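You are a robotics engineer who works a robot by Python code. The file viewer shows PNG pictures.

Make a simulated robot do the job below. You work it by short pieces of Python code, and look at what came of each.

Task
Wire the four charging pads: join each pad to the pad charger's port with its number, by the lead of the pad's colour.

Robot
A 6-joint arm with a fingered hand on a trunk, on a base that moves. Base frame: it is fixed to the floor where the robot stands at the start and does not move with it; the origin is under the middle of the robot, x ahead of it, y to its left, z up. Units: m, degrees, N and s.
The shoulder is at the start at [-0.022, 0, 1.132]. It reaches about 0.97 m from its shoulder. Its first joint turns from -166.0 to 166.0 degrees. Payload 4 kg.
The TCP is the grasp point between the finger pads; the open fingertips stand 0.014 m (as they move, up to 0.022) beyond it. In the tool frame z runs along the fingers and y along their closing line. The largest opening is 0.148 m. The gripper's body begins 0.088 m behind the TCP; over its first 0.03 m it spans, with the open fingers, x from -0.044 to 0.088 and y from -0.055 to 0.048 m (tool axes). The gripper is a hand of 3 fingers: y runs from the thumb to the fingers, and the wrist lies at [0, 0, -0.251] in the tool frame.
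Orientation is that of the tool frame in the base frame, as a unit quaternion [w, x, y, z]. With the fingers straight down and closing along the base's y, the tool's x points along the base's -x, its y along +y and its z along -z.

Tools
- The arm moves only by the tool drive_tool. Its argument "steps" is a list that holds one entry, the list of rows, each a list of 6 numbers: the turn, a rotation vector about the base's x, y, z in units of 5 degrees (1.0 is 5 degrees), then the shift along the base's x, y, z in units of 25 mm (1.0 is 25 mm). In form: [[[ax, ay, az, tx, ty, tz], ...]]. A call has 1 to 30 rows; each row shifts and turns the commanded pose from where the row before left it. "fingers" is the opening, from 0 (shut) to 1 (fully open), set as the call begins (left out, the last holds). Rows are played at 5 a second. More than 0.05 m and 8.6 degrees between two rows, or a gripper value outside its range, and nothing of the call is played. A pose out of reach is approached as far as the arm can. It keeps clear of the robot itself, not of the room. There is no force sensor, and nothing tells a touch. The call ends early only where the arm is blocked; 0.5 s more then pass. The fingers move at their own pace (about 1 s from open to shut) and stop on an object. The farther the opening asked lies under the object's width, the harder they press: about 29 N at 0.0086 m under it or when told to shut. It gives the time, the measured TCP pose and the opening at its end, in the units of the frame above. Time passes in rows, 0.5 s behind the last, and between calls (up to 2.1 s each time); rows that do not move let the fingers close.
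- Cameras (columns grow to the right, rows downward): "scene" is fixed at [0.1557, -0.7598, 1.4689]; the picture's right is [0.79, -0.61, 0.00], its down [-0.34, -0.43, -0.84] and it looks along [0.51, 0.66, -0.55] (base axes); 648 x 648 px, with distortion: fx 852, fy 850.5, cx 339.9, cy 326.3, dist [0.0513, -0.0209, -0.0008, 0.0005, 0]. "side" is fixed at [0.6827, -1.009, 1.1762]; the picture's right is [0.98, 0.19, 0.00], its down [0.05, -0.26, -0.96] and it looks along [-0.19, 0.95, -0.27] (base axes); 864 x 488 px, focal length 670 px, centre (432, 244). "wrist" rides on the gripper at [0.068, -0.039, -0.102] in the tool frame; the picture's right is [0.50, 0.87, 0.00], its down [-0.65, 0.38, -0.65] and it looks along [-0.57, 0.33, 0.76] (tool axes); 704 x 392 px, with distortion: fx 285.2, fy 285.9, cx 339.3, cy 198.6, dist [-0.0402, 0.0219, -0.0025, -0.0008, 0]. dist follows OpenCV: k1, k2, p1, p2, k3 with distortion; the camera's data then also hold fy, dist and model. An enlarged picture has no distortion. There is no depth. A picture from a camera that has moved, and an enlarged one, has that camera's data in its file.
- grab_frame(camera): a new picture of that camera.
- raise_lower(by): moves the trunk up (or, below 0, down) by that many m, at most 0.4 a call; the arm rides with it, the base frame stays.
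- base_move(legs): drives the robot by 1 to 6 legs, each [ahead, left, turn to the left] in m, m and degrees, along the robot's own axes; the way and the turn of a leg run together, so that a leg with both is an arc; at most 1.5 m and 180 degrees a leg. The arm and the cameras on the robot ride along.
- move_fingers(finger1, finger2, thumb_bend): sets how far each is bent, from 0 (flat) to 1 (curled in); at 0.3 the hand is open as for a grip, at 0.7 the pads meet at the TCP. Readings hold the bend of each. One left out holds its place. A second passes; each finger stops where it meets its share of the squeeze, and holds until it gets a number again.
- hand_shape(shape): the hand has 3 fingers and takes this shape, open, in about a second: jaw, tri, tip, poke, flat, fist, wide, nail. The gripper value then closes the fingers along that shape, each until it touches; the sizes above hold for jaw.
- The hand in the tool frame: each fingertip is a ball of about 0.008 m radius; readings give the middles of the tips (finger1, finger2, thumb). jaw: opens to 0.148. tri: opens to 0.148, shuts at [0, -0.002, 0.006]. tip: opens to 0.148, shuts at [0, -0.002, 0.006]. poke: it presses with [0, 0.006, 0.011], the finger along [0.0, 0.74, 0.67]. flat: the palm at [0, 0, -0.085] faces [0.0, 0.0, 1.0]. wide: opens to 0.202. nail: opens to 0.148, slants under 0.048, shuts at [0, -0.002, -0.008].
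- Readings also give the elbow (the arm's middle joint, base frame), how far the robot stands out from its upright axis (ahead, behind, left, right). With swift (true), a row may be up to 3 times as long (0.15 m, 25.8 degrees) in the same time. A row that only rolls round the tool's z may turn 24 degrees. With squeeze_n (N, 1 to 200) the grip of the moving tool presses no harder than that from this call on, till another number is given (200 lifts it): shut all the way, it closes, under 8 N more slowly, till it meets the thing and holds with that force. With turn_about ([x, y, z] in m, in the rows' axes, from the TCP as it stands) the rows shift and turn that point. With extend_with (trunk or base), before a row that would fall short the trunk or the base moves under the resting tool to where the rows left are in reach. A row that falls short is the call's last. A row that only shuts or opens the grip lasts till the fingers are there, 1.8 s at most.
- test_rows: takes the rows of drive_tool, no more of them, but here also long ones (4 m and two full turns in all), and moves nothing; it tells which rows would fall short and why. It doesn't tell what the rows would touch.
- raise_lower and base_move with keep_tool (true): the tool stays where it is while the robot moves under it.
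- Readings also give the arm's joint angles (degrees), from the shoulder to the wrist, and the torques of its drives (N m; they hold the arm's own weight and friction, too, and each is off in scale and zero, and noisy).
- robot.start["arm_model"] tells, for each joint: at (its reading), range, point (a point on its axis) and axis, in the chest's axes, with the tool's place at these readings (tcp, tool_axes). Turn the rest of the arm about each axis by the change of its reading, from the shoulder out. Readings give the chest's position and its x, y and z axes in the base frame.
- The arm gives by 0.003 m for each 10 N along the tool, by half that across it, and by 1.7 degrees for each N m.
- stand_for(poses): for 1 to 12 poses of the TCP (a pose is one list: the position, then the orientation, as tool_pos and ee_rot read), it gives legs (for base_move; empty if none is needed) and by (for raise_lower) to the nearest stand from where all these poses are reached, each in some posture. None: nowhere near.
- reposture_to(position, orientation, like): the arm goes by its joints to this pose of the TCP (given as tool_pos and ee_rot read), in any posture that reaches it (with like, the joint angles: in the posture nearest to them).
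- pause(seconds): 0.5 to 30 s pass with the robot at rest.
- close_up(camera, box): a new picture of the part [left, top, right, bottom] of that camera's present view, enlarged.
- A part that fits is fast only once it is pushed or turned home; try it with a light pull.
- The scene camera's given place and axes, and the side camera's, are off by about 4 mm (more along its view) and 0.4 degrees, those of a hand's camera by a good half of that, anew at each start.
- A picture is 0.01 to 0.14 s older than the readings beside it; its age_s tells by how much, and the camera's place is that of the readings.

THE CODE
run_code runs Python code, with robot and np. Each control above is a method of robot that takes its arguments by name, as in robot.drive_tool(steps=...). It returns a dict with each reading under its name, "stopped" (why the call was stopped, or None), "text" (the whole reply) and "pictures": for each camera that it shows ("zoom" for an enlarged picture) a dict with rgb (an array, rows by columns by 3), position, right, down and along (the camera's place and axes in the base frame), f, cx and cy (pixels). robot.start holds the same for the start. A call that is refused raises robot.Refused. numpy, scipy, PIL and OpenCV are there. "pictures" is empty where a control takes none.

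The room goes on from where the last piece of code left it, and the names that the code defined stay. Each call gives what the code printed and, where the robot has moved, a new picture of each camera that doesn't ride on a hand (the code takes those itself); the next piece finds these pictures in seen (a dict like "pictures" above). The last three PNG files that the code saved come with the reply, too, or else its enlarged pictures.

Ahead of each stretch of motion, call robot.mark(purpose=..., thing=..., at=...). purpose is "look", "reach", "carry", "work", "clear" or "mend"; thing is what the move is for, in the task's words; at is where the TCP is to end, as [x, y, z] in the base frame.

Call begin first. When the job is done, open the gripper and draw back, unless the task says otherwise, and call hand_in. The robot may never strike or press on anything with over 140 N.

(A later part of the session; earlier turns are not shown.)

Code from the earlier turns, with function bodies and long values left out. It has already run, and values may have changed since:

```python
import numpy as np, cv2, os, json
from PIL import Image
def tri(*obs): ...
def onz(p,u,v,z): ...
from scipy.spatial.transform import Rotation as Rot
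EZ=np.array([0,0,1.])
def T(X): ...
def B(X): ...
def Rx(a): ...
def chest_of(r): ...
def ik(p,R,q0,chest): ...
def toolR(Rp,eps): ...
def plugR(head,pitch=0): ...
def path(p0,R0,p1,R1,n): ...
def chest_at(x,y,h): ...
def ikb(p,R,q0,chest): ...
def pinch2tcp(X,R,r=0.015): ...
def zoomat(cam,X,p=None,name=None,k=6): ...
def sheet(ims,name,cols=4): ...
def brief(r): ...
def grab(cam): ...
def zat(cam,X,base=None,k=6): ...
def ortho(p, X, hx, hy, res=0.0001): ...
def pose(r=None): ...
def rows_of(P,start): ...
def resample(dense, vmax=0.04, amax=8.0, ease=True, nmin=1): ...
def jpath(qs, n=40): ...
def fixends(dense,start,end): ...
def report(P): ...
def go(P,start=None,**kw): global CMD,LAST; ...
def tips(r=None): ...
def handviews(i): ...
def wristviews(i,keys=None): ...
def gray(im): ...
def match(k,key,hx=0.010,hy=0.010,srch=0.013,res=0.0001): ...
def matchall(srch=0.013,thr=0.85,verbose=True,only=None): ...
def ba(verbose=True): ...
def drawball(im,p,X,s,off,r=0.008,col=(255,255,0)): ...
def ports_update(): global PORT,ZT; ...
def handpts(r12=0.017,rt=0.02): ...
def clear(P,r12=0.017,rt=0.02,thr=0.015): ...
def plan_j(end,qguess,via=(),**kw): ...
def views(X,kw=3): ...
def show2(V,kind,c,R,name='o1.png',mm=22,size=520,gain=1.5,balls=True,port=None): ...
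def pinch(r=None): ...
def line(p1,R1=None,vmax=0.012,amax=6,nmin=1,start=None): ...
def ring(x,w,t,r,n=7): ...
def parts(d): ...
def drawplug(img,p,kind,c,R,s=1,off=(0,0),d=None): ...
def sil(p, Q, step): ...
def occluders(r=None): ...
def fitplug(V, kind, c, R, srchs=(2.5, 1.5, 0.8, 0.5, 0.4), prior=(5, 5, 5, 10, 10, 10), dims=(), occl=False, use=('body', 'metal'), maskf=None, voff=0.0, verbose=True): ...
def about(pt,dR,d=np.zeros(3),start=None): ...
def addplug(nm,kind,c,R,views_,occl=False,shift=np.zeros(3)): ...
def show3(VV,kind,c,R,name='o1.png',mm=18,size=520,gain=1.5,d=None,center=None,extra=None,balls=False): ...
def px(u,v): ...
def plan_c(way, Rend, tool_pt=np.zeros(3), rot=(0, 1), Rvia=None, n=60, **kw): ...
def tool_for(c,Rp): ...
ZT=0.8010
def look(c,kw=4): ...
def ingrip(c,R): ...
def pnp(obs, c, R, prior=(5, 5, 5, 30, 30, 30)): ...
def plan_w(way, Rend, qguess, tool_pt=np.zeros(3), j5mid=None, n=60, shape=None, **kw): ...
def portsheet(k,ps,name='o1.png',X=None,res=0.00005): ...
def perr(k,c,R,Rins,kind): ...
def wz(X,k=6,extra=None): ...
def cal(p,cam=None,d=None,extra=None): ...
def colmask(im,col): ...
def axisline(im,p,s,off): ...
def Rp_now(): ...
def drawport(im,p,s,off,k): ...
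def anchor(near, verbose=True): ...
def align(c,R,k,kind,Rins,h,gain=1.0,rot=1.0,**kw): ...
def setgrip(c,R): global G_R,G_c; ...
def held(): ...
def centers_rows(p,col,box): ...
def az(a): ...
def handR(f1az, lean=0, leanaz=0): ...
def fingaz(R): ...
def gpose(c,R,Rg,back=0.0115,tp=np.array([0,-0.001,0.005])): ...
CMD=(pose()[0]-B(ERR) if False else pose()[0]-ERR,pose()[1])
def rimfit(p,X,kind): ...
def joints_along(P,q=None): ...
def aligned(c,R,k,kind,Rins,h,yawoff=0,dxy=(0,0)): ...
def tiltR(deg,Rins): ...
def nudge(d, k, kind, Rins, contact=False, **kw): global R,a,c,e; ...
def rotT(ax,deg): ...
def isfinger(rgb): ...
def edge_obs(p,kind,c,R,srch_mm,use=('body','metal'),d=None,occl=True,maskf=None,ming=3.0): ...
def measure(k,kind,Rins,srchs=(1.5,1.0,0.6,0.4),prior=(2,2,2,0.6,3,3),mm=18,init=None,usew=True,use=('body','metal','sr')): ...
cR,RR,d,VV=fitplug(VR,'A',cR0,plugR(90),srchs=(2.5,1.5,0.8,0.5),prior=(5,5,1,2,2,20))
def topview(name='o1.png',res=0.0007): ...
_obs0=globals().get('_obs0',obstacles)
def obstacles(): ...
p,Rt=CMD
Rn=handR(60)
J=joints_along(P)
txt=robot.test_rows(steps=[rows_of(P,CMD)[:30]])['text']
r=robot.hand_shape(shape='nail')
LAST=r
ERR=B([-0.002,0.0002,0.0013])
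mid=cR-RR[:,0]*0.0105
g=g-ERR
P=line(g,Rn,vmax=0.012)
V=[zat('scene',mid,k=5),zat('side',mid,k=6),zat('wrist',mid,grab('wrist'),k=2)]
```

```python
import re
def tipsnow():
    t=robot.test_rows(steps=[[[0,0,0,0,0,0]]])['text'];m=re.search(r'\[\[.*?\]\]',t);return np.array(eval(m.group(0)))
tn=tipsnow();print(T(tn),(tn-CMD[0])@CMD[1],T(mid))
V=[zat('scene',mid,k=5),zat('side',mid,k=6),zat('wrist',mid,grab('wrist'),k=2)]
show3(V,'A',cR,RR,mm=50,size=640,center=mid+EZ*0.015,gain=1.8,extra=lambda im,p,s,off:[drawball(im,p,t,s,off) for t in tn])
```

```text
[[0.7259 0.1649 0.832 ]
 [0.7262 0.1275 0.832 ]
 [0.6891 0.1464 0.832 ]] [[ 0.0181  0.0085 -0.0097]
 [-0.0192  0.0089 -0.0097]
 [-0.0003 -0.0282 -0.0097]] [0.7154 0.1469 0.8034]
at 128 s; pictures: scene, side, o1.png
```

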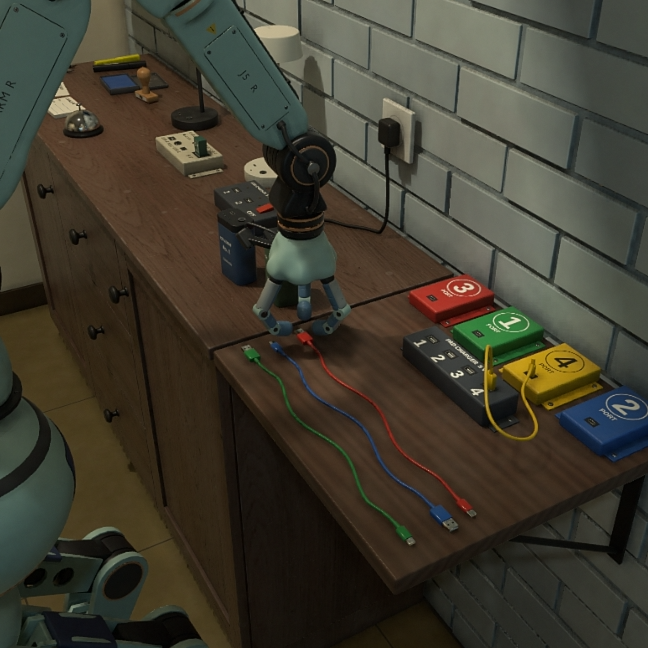

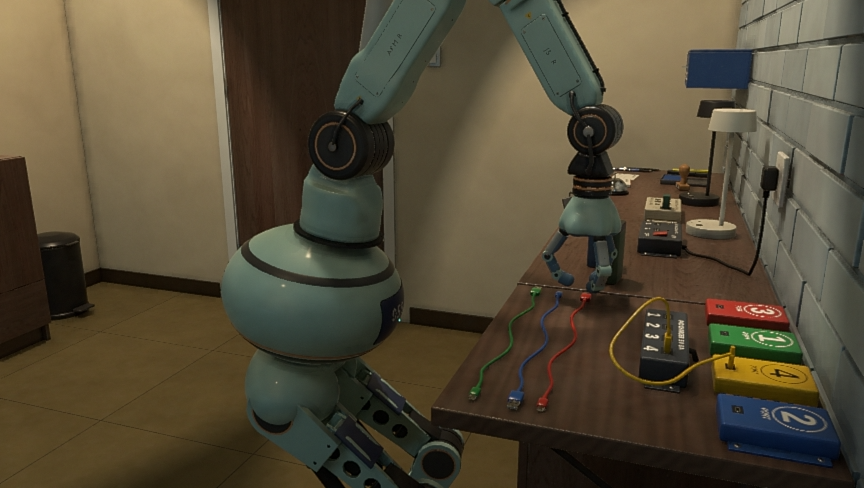

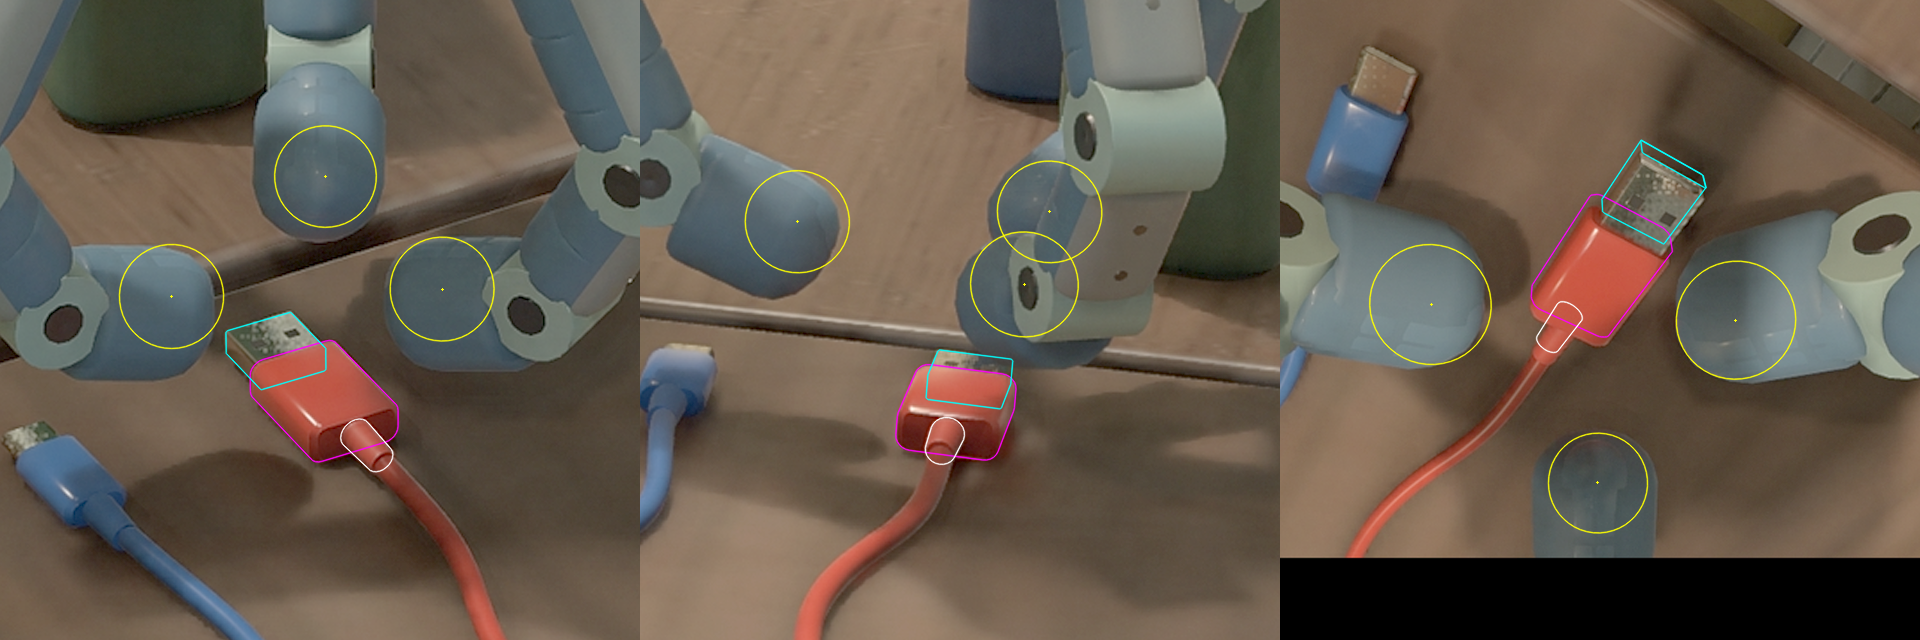

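```python
p,Rt=CMD;tqf=np.array(LAST['joint torques'])
P=[(p+B(np.array(d)/1000),Rt) for d in ((4,0.5,-3),(7.5,0.8,-9),(8,0.8,-16),(8,0.8,-20),(8,0.8,-22))]
r=go(P);print(np.array(r['joint torques'])-tqf,T(tips()))
V=[zat('scene',mid,k=6),zat('side',mid,k=6),zat('wrist',mid,grab('wrist'),k=2.5)]
show3(V,'A',cR,RR,mm=36,size=640,center=mid+EZ*0.005,gain=1.8,balls=True)
```

```text
t 129.7 T [0.7217 0.1464 0.8016] err mm [-3.7 -1.2  1.3] deg [-0.15 -0.17 -0.03] w 0.0264 [0.68, 0.68, 0.56] [[0.0175, 0.0109, -0.0073], [-0.0173, 0.0113, -0.0082], [-0.0004, -0.0205, -0.0087]] [11.3, 20.6, 0.0, 119.3, 3.9, 29.5, -6.4]
[-0.32 -0.73 -0.19  0.24 -0.03 -0.07  0.01] [[0.7326 0.1639 0.8089]
 [0.7329 0.1291 0.8099]
 [0.7011 0.146  0.8102]]
at 130 s; pictures: scene, side, o1.png
```

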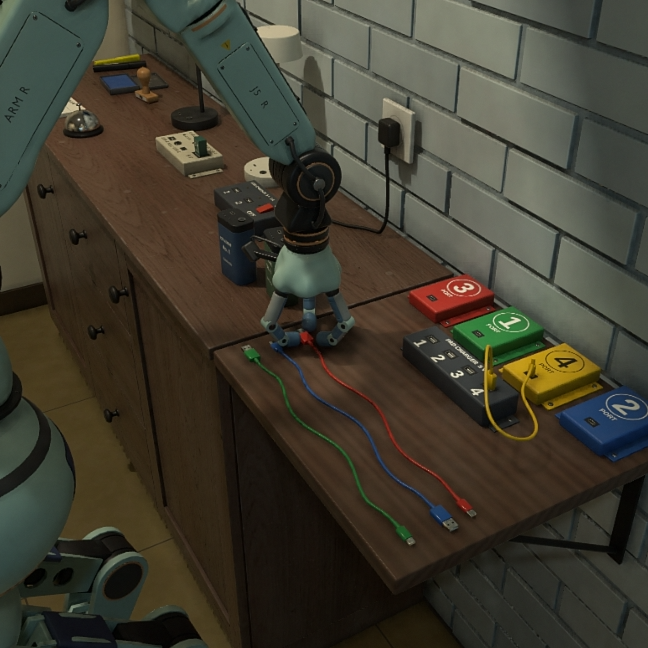

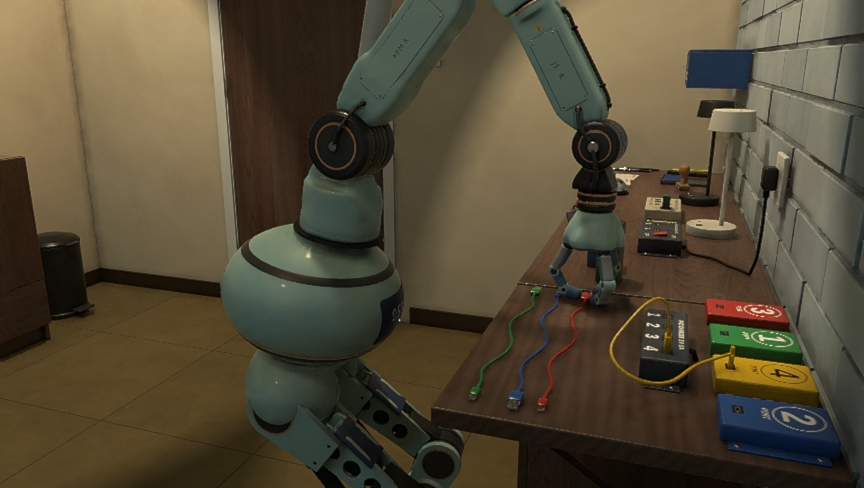

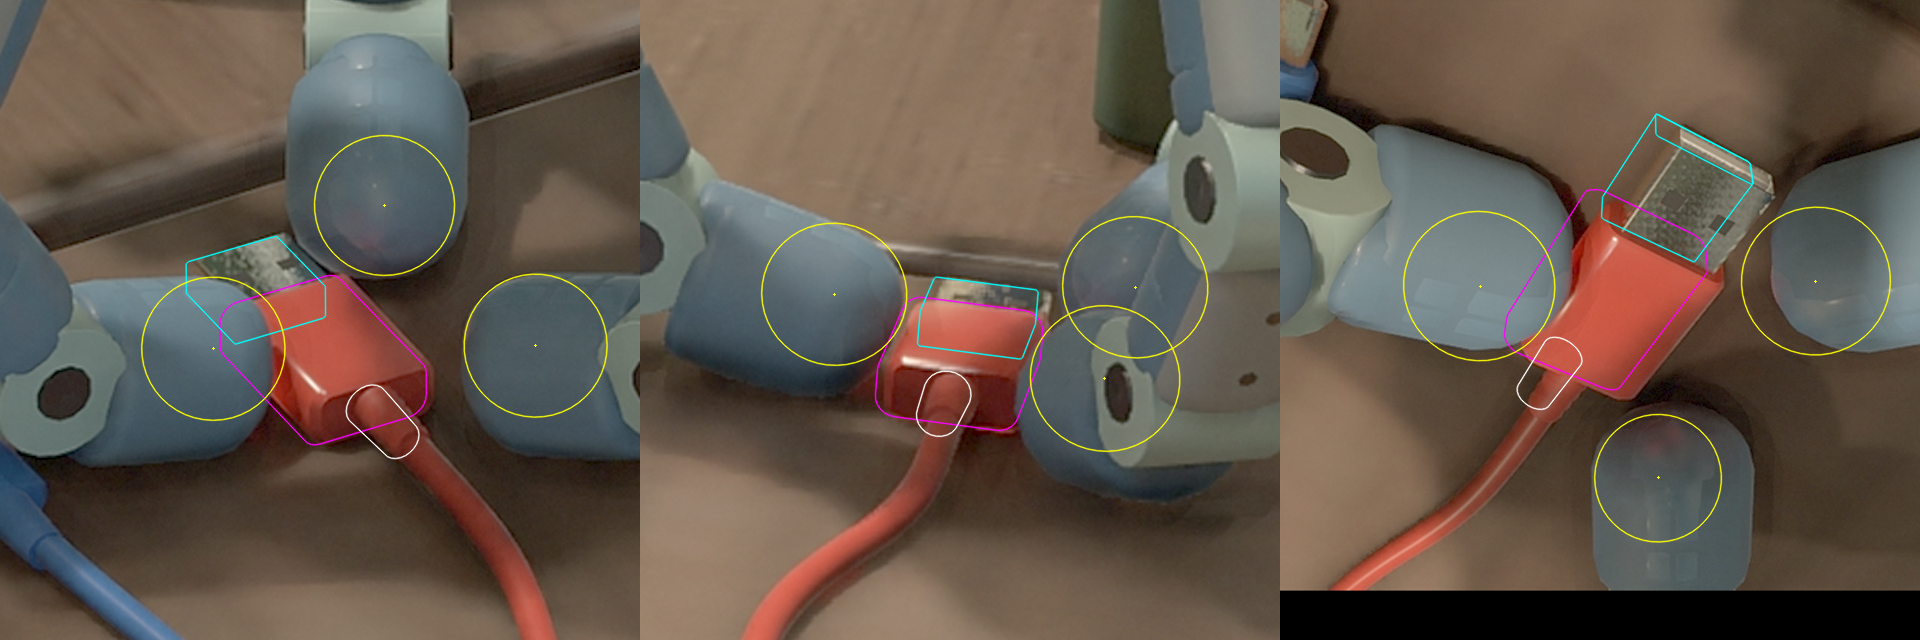

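```python
p,Rt=CMD
r=go([(p+B([0,0,-0.002]),Rt)]);print(np.array(r['joint torques'])-tqf,T(tips()))
r=go([CMD],fingers=0,squeeze_n=5);print(np.array(r['joint torques'])-tqf,T(tips()))
V=[zat('scene',mid,k=6),zat('side',mid,k=6),zat('wrist',mid,grab('wrist'),k=2.5)]
show3(V,'A',cR,RR,mm=30,size=640,center=mid+EZ*0.005,gain=1.8,balls=True)
```

```text
t 130.0 T [0.7223 0.1463 0.8016] err mm [-3.1 -1.3  3.3] deg [-0.15 -0.17 -0.03] w 0.0264 [0.68, 0.68, 0.56] [[0.0175, 0.0109, -0.0073], [-0.0173, 0.0113, -0.0082], [-0.0004, -0.0205, -0.0087]] [11.3, 20.8, 0.0, 119.3, 3.9, 29.4, -6.4]
[-0.28  1.15 -0.03  0.2  -0.16 -0.02  0.13] [[0.7332 0.1638 0.8089]
 [0.7336 0.129  0.8099]
 [0.7018 0.1459 0.8102]]
t 131.0 T [0.7224 0.1466 0.8016] err mm [-2.9 -1.   3.3] deg [-0.15 -0.17 -0.03] w 0.0199 [0.72, 0.7, 0.57] [[0.0121, 0.0091, -0.0076], [-0.0155, 0.0089, -0.0092], [-0.0003, -0.0202, -0.0075]] [11.3, 20.8, 0.0, 119.3, 4.0, 29.3, -6.5]
[ 0.09  0.65 -0.17  0.66 -0.14  0.03 -0.02] [[0.7315 0.1587 0.8092]
 [0.7313 0.1311 0.8109]
 [0.7022 0.1463 0.809 ]]
at 131 s; pictures: scene, side, o1.png
```

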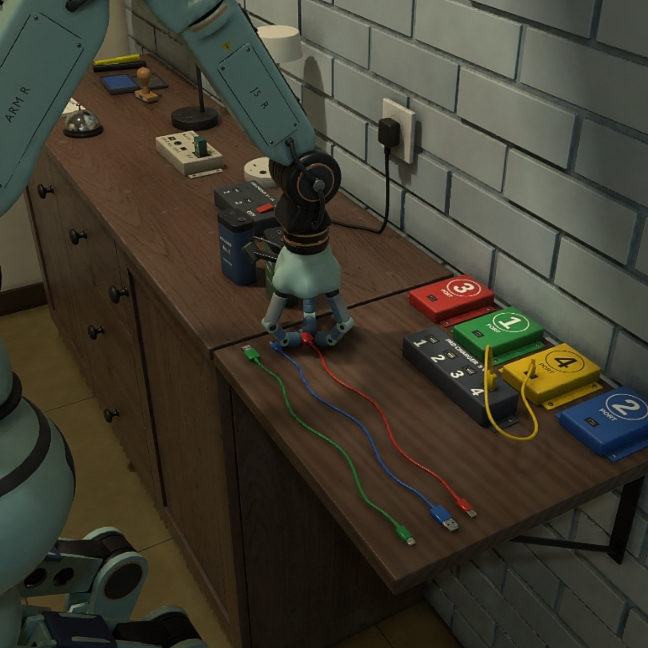

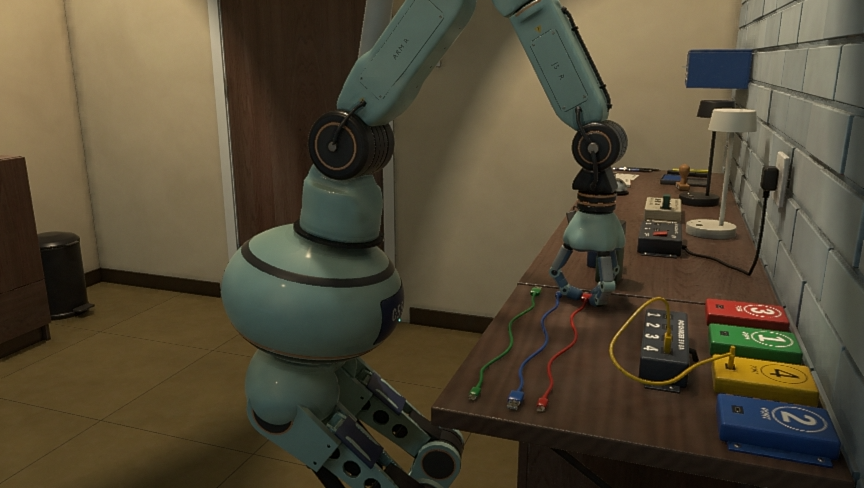

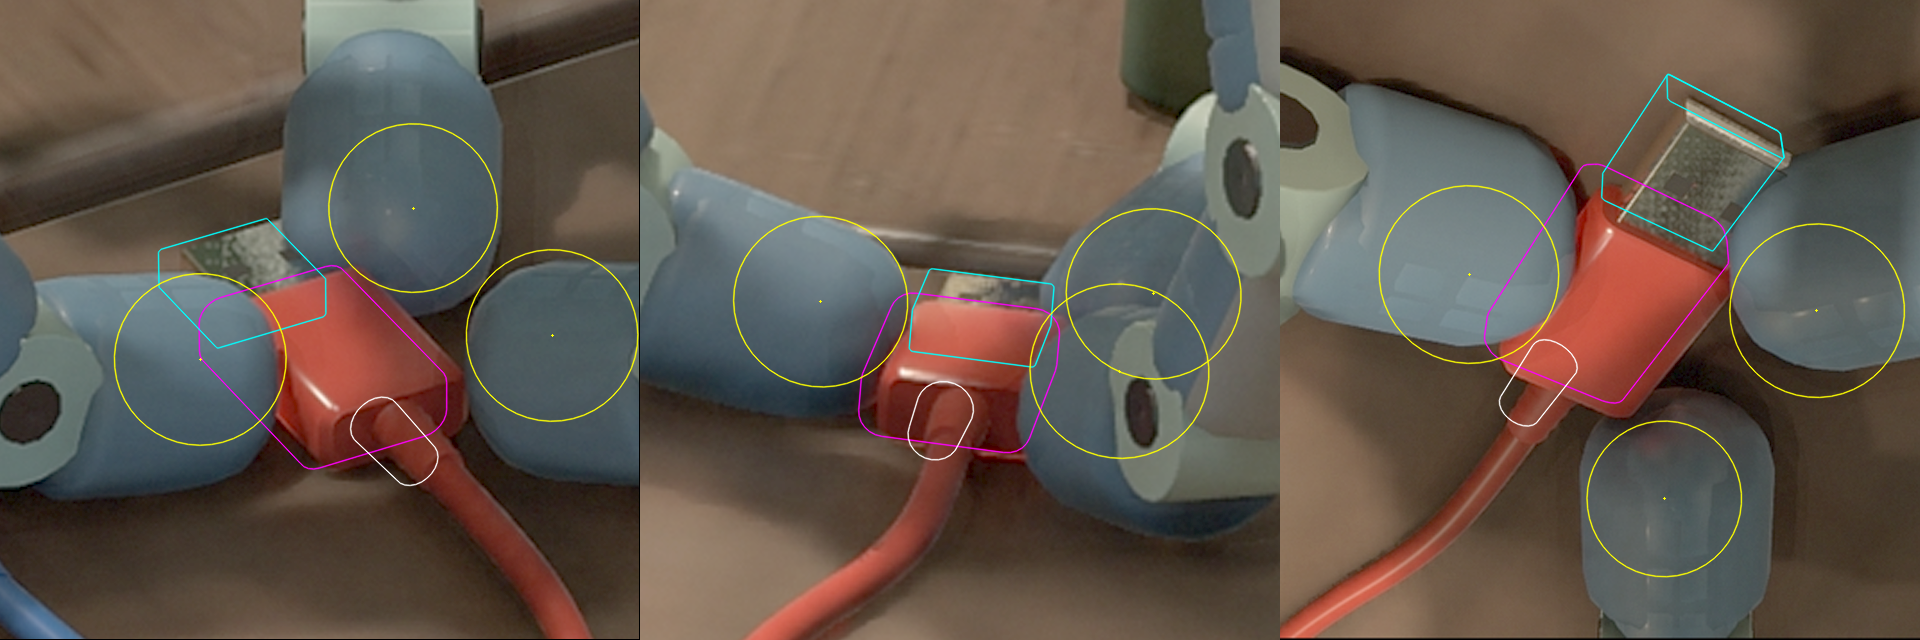

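```python
p,Rt=CMD
robot.mark(purpose='carry',thing='red lead: large plug to the shelf\'s front edge',at=list(map(float,B([0.54,-0.04,0.80]))))
r=go([(p+EZ*d,Rt) for d in (0.004,0.011,0.019)]);print(T(tips()))
m2=mid+EZ*0.016
V=[zat('scene',m2,k=6),zat('side',m2,k=6),zat('wrist',m2,grab('wrist'),k=2.5)]
show3(V,None,cR,RR,mm=36,size=640,center=m2,gain=1.8)
```

```text
t 132.0 T [0.7216 0.1459 0.8182] err mm [-3.7 -1.7  0.9] deg [-0.22 -0.26  0.22] w 0.0186 [0.72, 0.71, 0.58] [[0.0124, 0.0084, -0.0076], [-0.0147, 0.0084, -0.0078], [-0.0006, -0.0182, -0.0084]] [11.4, 18.4, 0.0, 119.2, 3.7, 31.8, -6.2]
[[0.73   0.1583 0.8258]
 [0.7301 0.1312 0.8261]
 [0.7034 0.1452 0.8265]]
at 132 s; pictures: scene, side, o1.png
```

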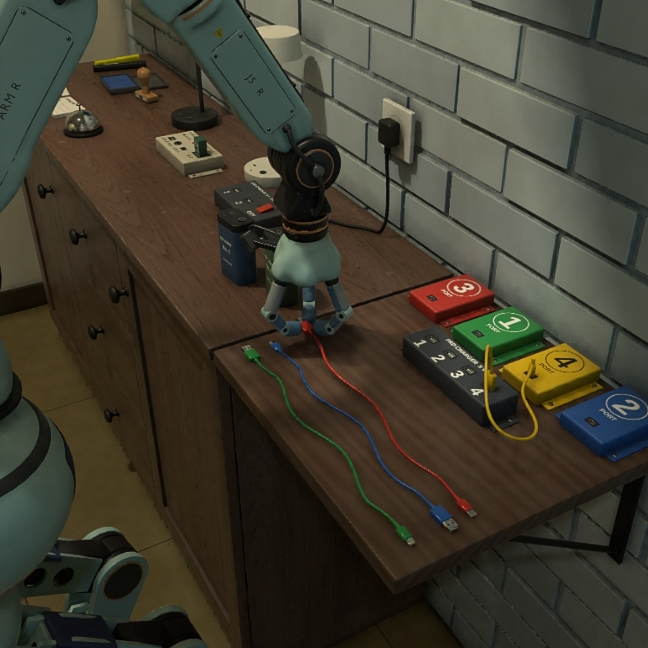

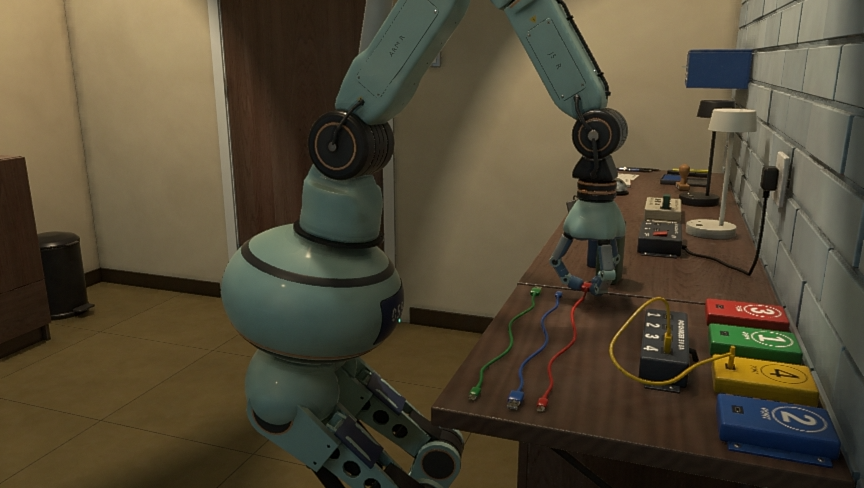

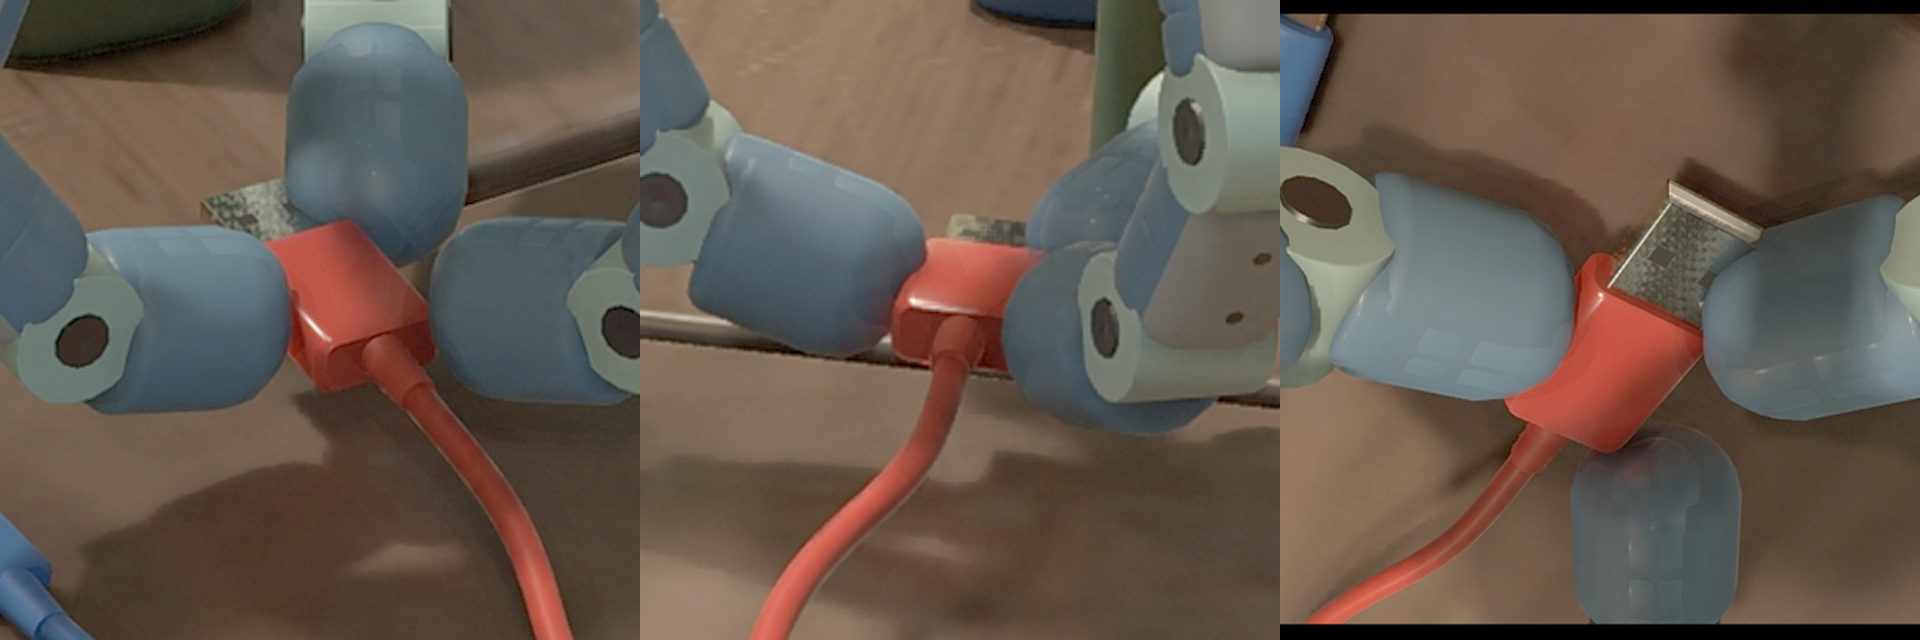

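```python
NAILPT=np.array([0,-0.0045,-0.0025])
Re=handR(152)
way=[B([0.710,0.122,0.857]),B([0.688,0.06,0.888]),B([0.64,-0.003,0.882]),B([0.582,-0.034,0.845]),B([0.544,-0.04,0.806])]
P=plan_c([w-ERR for w in way],Re,tool_pt=NAILPT,rot=(0.12,0.9),vmax=0.02,amax=7)
J=joints_along(P);print(len(P),J[:,5].round(),J[:,2].round(),J[:,4].round())
txt=robot.test_rows(steps=[rows_of(P,CMD)[:30]])['text'];print(txt[:100]);assert 'every row' in txt
go(P)
m2=pose()[0]+pose()[1]@NAILPT
V=[zat('scene',m2,k=4),zat('side',m2,k=6),zat('wrist',m2,grab('wrist'),k=1.5)]
show3(V,None,cR,RR,mm=65,size=640,center=m2,gain=1.8);topview('o2.png')
```

```text
18 [  -7.   -9.  -15.  -25.  -34.  -44.  -54.  -65.  -75.  -85.  -95. -105. -115. -125. -136. -146. -150. -152.] [119. 119. 119. 119. 119. 119. 120. 121. 122. 124. 125. 127. 130. 132. 134. 136. 138. 139.] [33. 35. 37. 39. 40. 41. 41. 41. 40. 39. 38. 36. 34. 31. 29. 26. 22. 21.]
every row is in reach
fingertips at the last pose, as now bent (base frame): [[0.521, -0.105, 0.812]
t 136.1 T [ 0.5427 -0.0369  0.8038] err mm [-3.1 -1.2  1.6] deg [ 0.24 -0.09 -0.05] w 0.0188 [0.72, 0.71, 0.57] [[0.0118, 0.0068, -0.0087], [-0.0133, 0.0081, -0.0096], [-0.0006, -0.0182, -0.0084]] [48.7, 14.3, 0.0, 139.0, 23.4, 21.3, -154.0]
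at 136 s; pictures: scene, side, o1.png, o2.png
```

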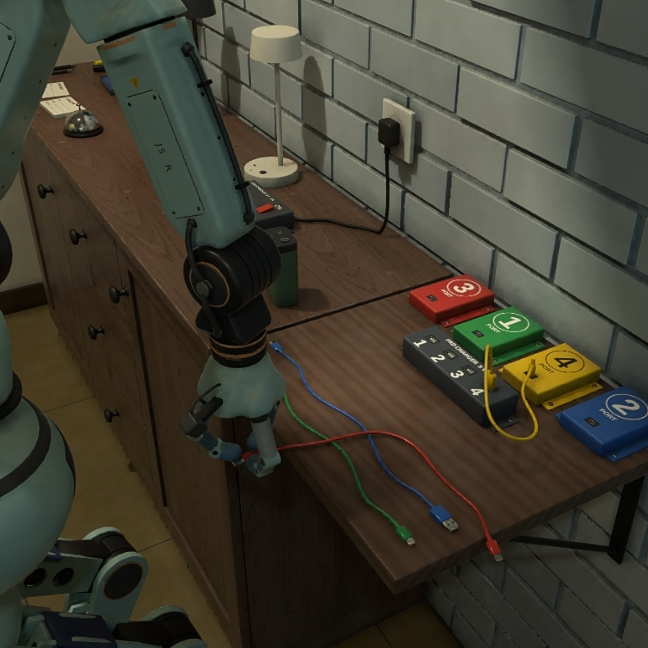

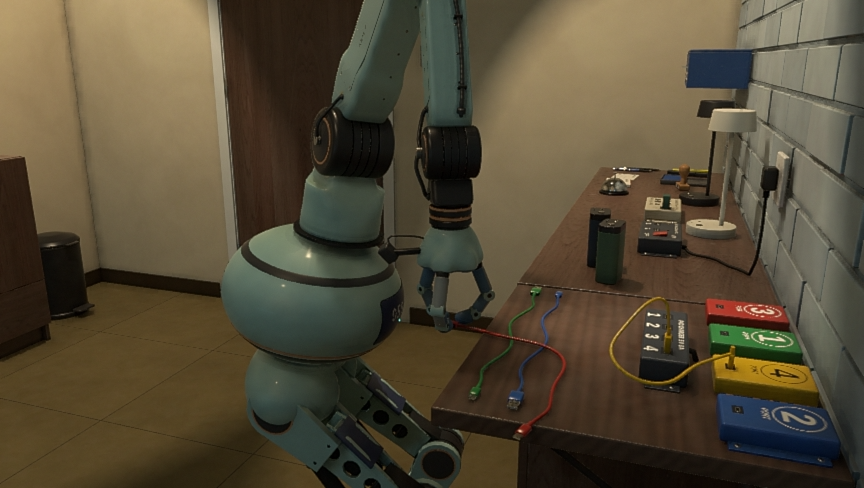

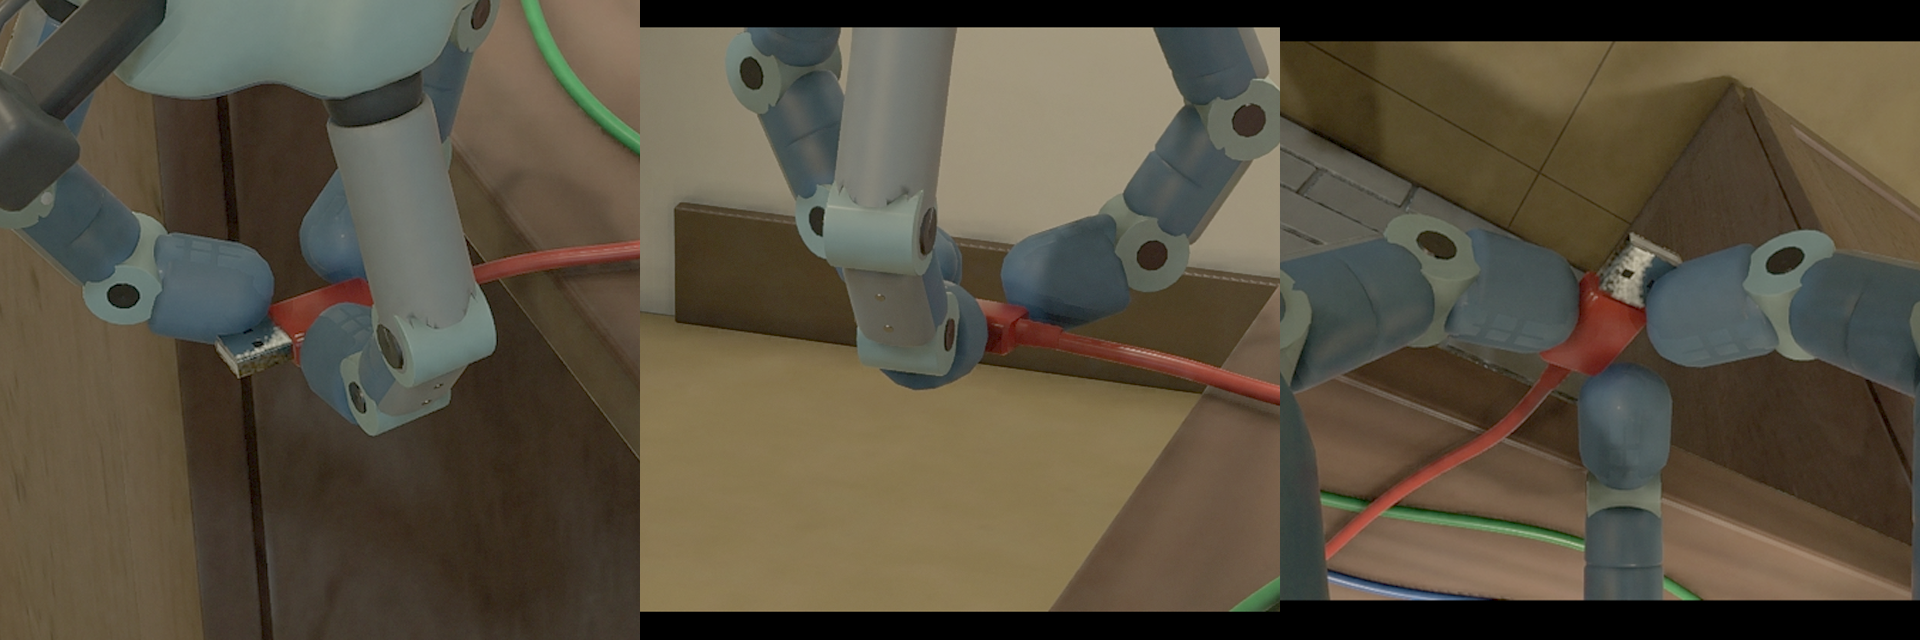

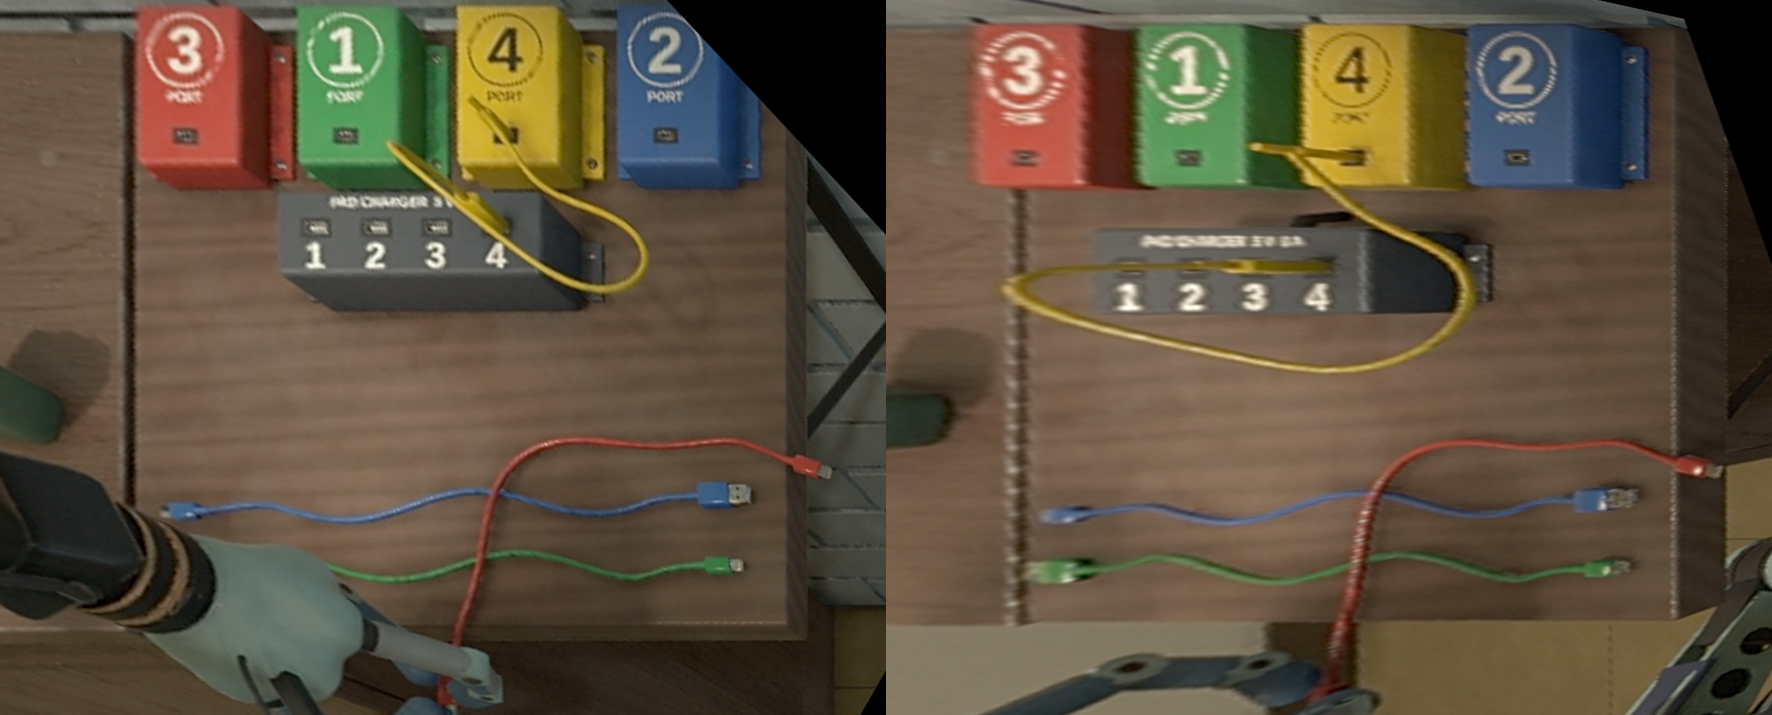

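```python
p,Rt=CMD
robot.mark(purpose='clear',thing='red lead: leave the large plug hanging over the edge',at=list(map(float,p+EZ*0.035)))
go([CMD,(p+EZ*0.002,Rt),(p+B([0.002,0,0.012]),Rt),(p+B([0.005,0,0.026]),Rt),(p+B([0.007,0,0.035]),Rt)],fingers=0.24)
r=robot.hand_shape(shape='jaw');LAST=r
m2=B([0.555,-0.04,0.785])
V=[zat('scene',m2,k=6),zat('side',m2,k=6),zat('wrist',m2,grab('wrist'),k=2.5)]
show3(V,None,cR,RR,mm=45,size=640,center=m2,gain=1.9);topview('o2.png')
```

```text
t 138.3 T [ 0.5488 -0.0361  0.8395] err mm [-4.1 -0.4  2.3] deg [ 0.12 -0.1  -0.17] w 0.0358 [0.65, 0.65, 0.54] [[0.0222, 0.0126, -0.009], [-0.0217, 0.013, -0.0077], [0.0003, -0.0264, -0.0082]] [48.9, 9.0, 0.0, 137.3, 17.9, 27.9, -148.2]
at 139 s; pictures: scene, side, o1.png, o2.png
```

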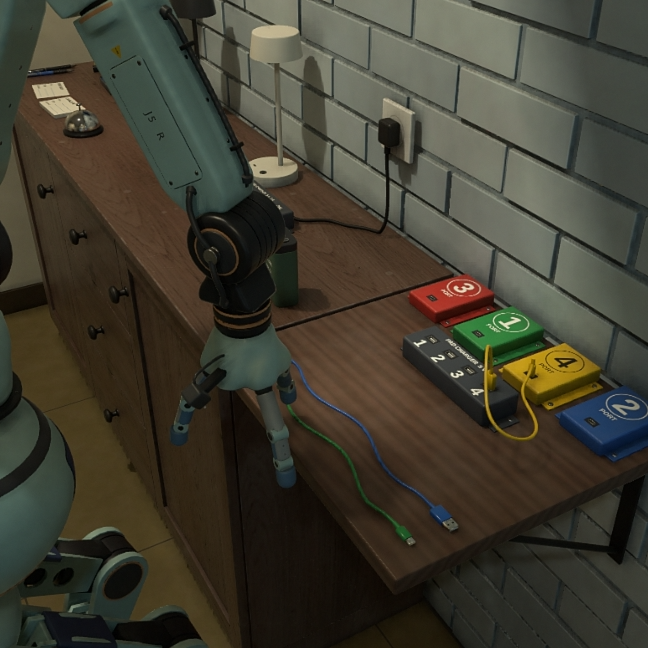

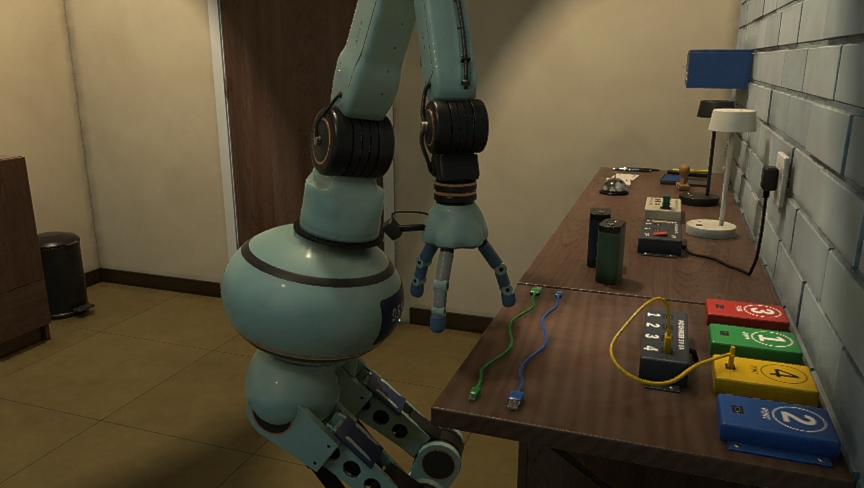

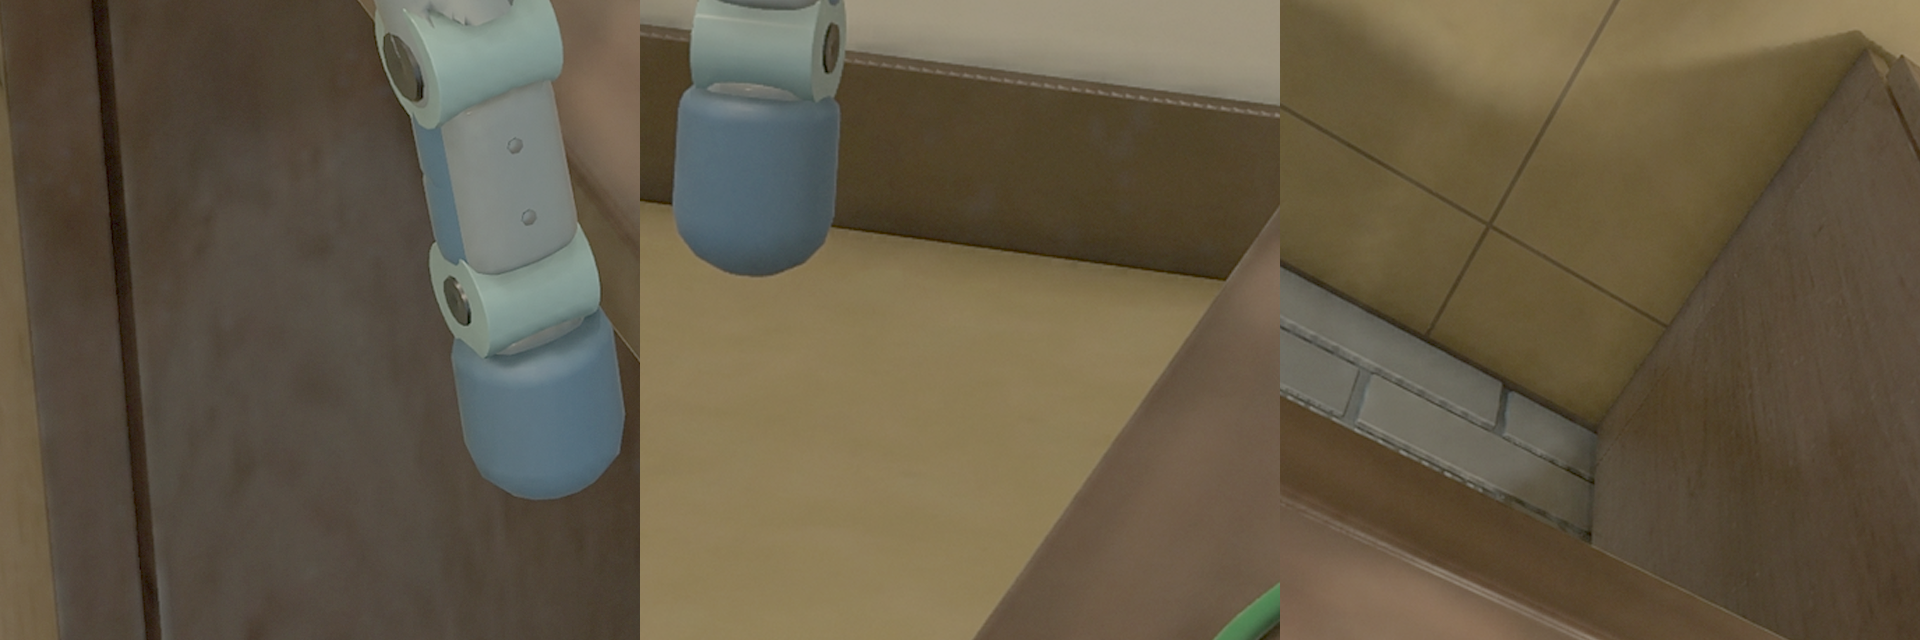

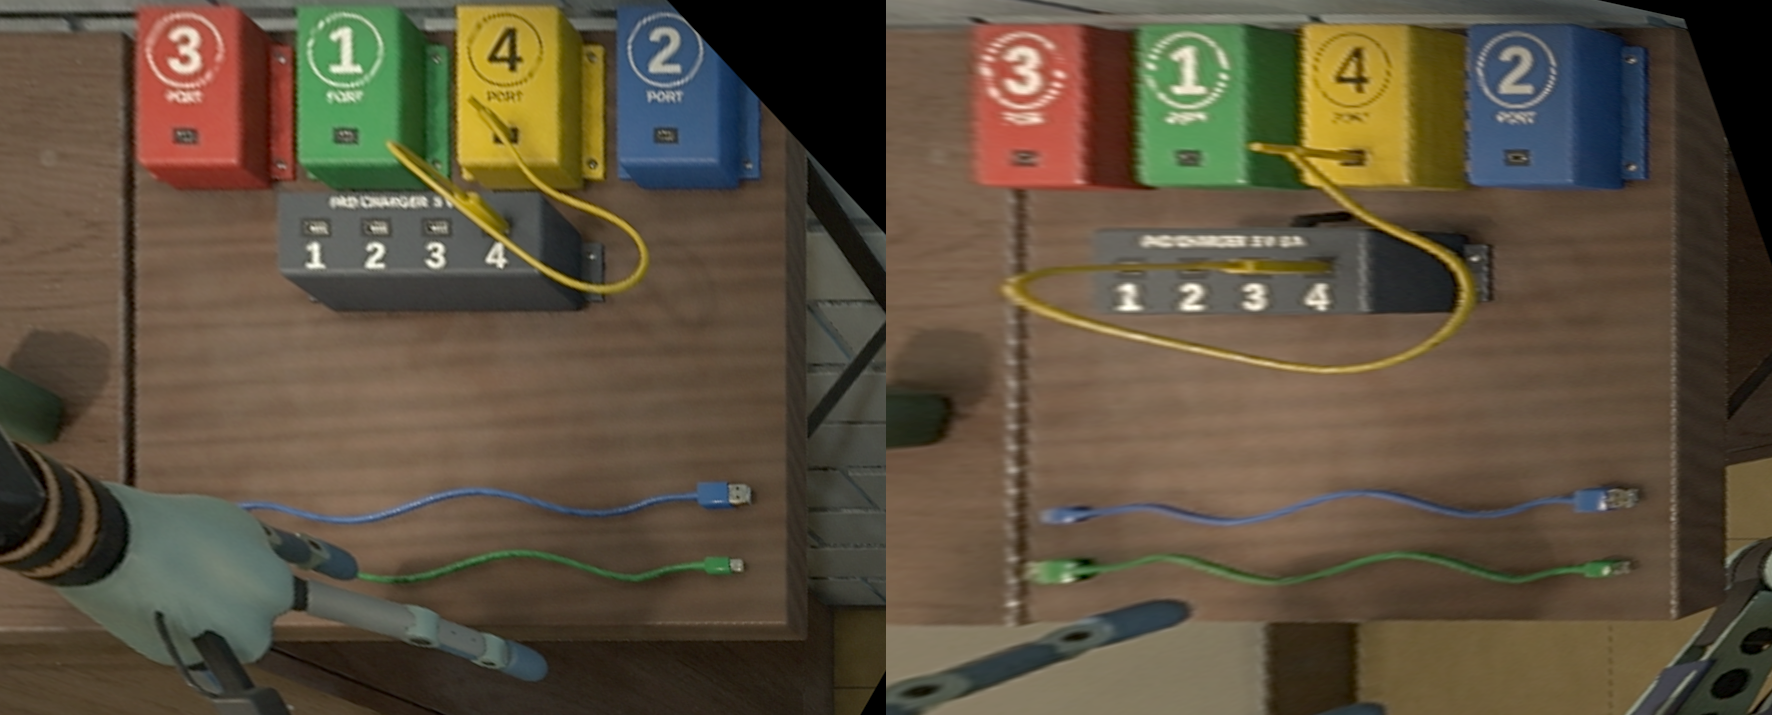

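```python
wb=grab('wrist');Image.fromarray((255*(wb['rgb']/255.)**0.7).astype(np.uint8)).resize((1408,784)).save('o1.png')
m=colmask(wb['rgb'],'r');v,u=np.nonzero(m);print(len(u))
if len(u):
    X=np.array([T(onz(wb,a,b,0.003)) for a,b in zip(u,v)]);print(X.min(0),X.max(0))
print(LAST['text'])
```

```text
564
[ 0.6536 -0.1771  0.003 ] [4.001  1.5113 0.003 ]
t: 139.3
tool_pos: [0.5379, -0.1145, 0.8392]
ee_rot: [0.0, 0.056, 0.998, 0.002]
width: 0.1445
shape: jaw
bend: [0.31, 0.31, 0.32]
fingertips: [[0.0708, 0.0401, 0.0068], [-0.0702, 0.0398, 0.0055], [-0.0002, -0.081, 0.0065]]
joint angles: [48.9, 9.1, 0.0, 137.2, 18.0, 27.9, -148.2]
joint torques: [1.27, -11.12, -0.61, -3.71, 0.2, -0.11, -0.08]
elbow: [0.4453, 0.0519, 1.3786]
trunk travel left (down, up): [-0.182, 0.135]
robot x, y, heading: [0.3504, 0.124, 0.0]
stands out: [0.273, 0.312, 0.363, 0.331]
chest position: [0.2844, 0.1246, 1.0371]
chest axes: [[0.9828, -0.0016, -0.1847], [0.0016, 1.0, 0.0], [0.1847, -0.0003, 0.9828]]
at 139 s; pictures: o1.png
```

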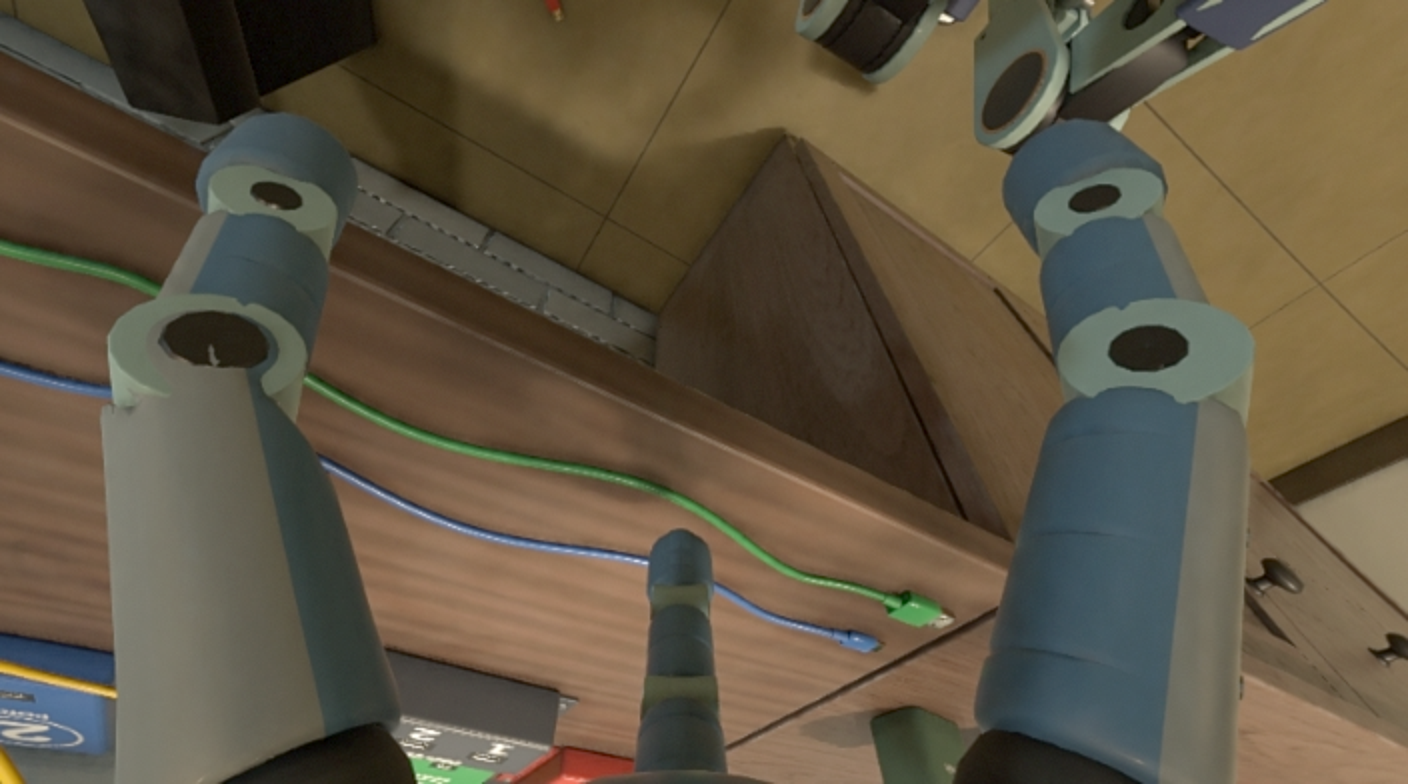

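```python
X=onz(wb,277,5,0.003);print(T(X),X)
z=cal(robot.close_up(camera='wrist',box=[220,0,337,65])['pictures']['zoom'],'wrist');Image.fromarray((255*(z['rgb']/255.)**0.6).astype(np.uint8)).resize((1408,784)).save('o1.png')
def R2q(R): q=Rot.from_matrix(R).as_quat();return [float(q[3]),*map(float,q[:3])]
for pt in ([0.66,-0.17,0.002],[0.5,-0.25,0.002],[0.45,-0.1,0.002]):
    for f1 in (60,):
        r=robot.stand_for(poses=[list(map(float,B(pt)))+R2q(handR(f1))]);print(pt,r['text'][:400])
print(robot.start['text'][:1500])
```

```text
[ 0.6656 -0.1654  0.003 ] [ 0.635  -0.2592  0.003 ]
[0.66, -0.17, 0.002] legs: None
by: None
[0.5, -0.25, 0.002] legs: None
by: None
[0.45, -0.1, 0.002] legs: None
by: None
t: 0.0
tool_pos: [0.2093, -0.3634, 1.0528]
ee_rot: [0.0, -0.001, 1.0, -0.001]
width: 0.148
shape: jaw
bend: [0.3, 0.3, 0.3]
fingertips: [[0.0716, 0.0415, 0.0056], [-0.0711, 0.0404, 0.0058], [-0.0001, -0.0821, 0.0062]]
joint angles: [60.2, 11.3, 0.0, 112.6, 7.9, 52.8, -154.8]
joint torques: [1.06, -12.77, -0.38, -5.73, 0.18, -0.14, -0.07]
elbow: [0.0776, -0.0958, 1.484]
trunk travel left (down, up): [-0.281, 0.036]
robot x, y, heading: [0.0032, -0.0012, -0.2]
stands out: [0.292, 0.273, 0.363, 0.454]
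chest position: [-0.0524, 0.0001, 1.1364]
chest axes: [[0.9921, 0.0, -0.1251], [0.0, 1.0, 0.0], [0.1251, 0.0, 0.9921]]
at 139 s; pictures: scene, side, o1.png
```

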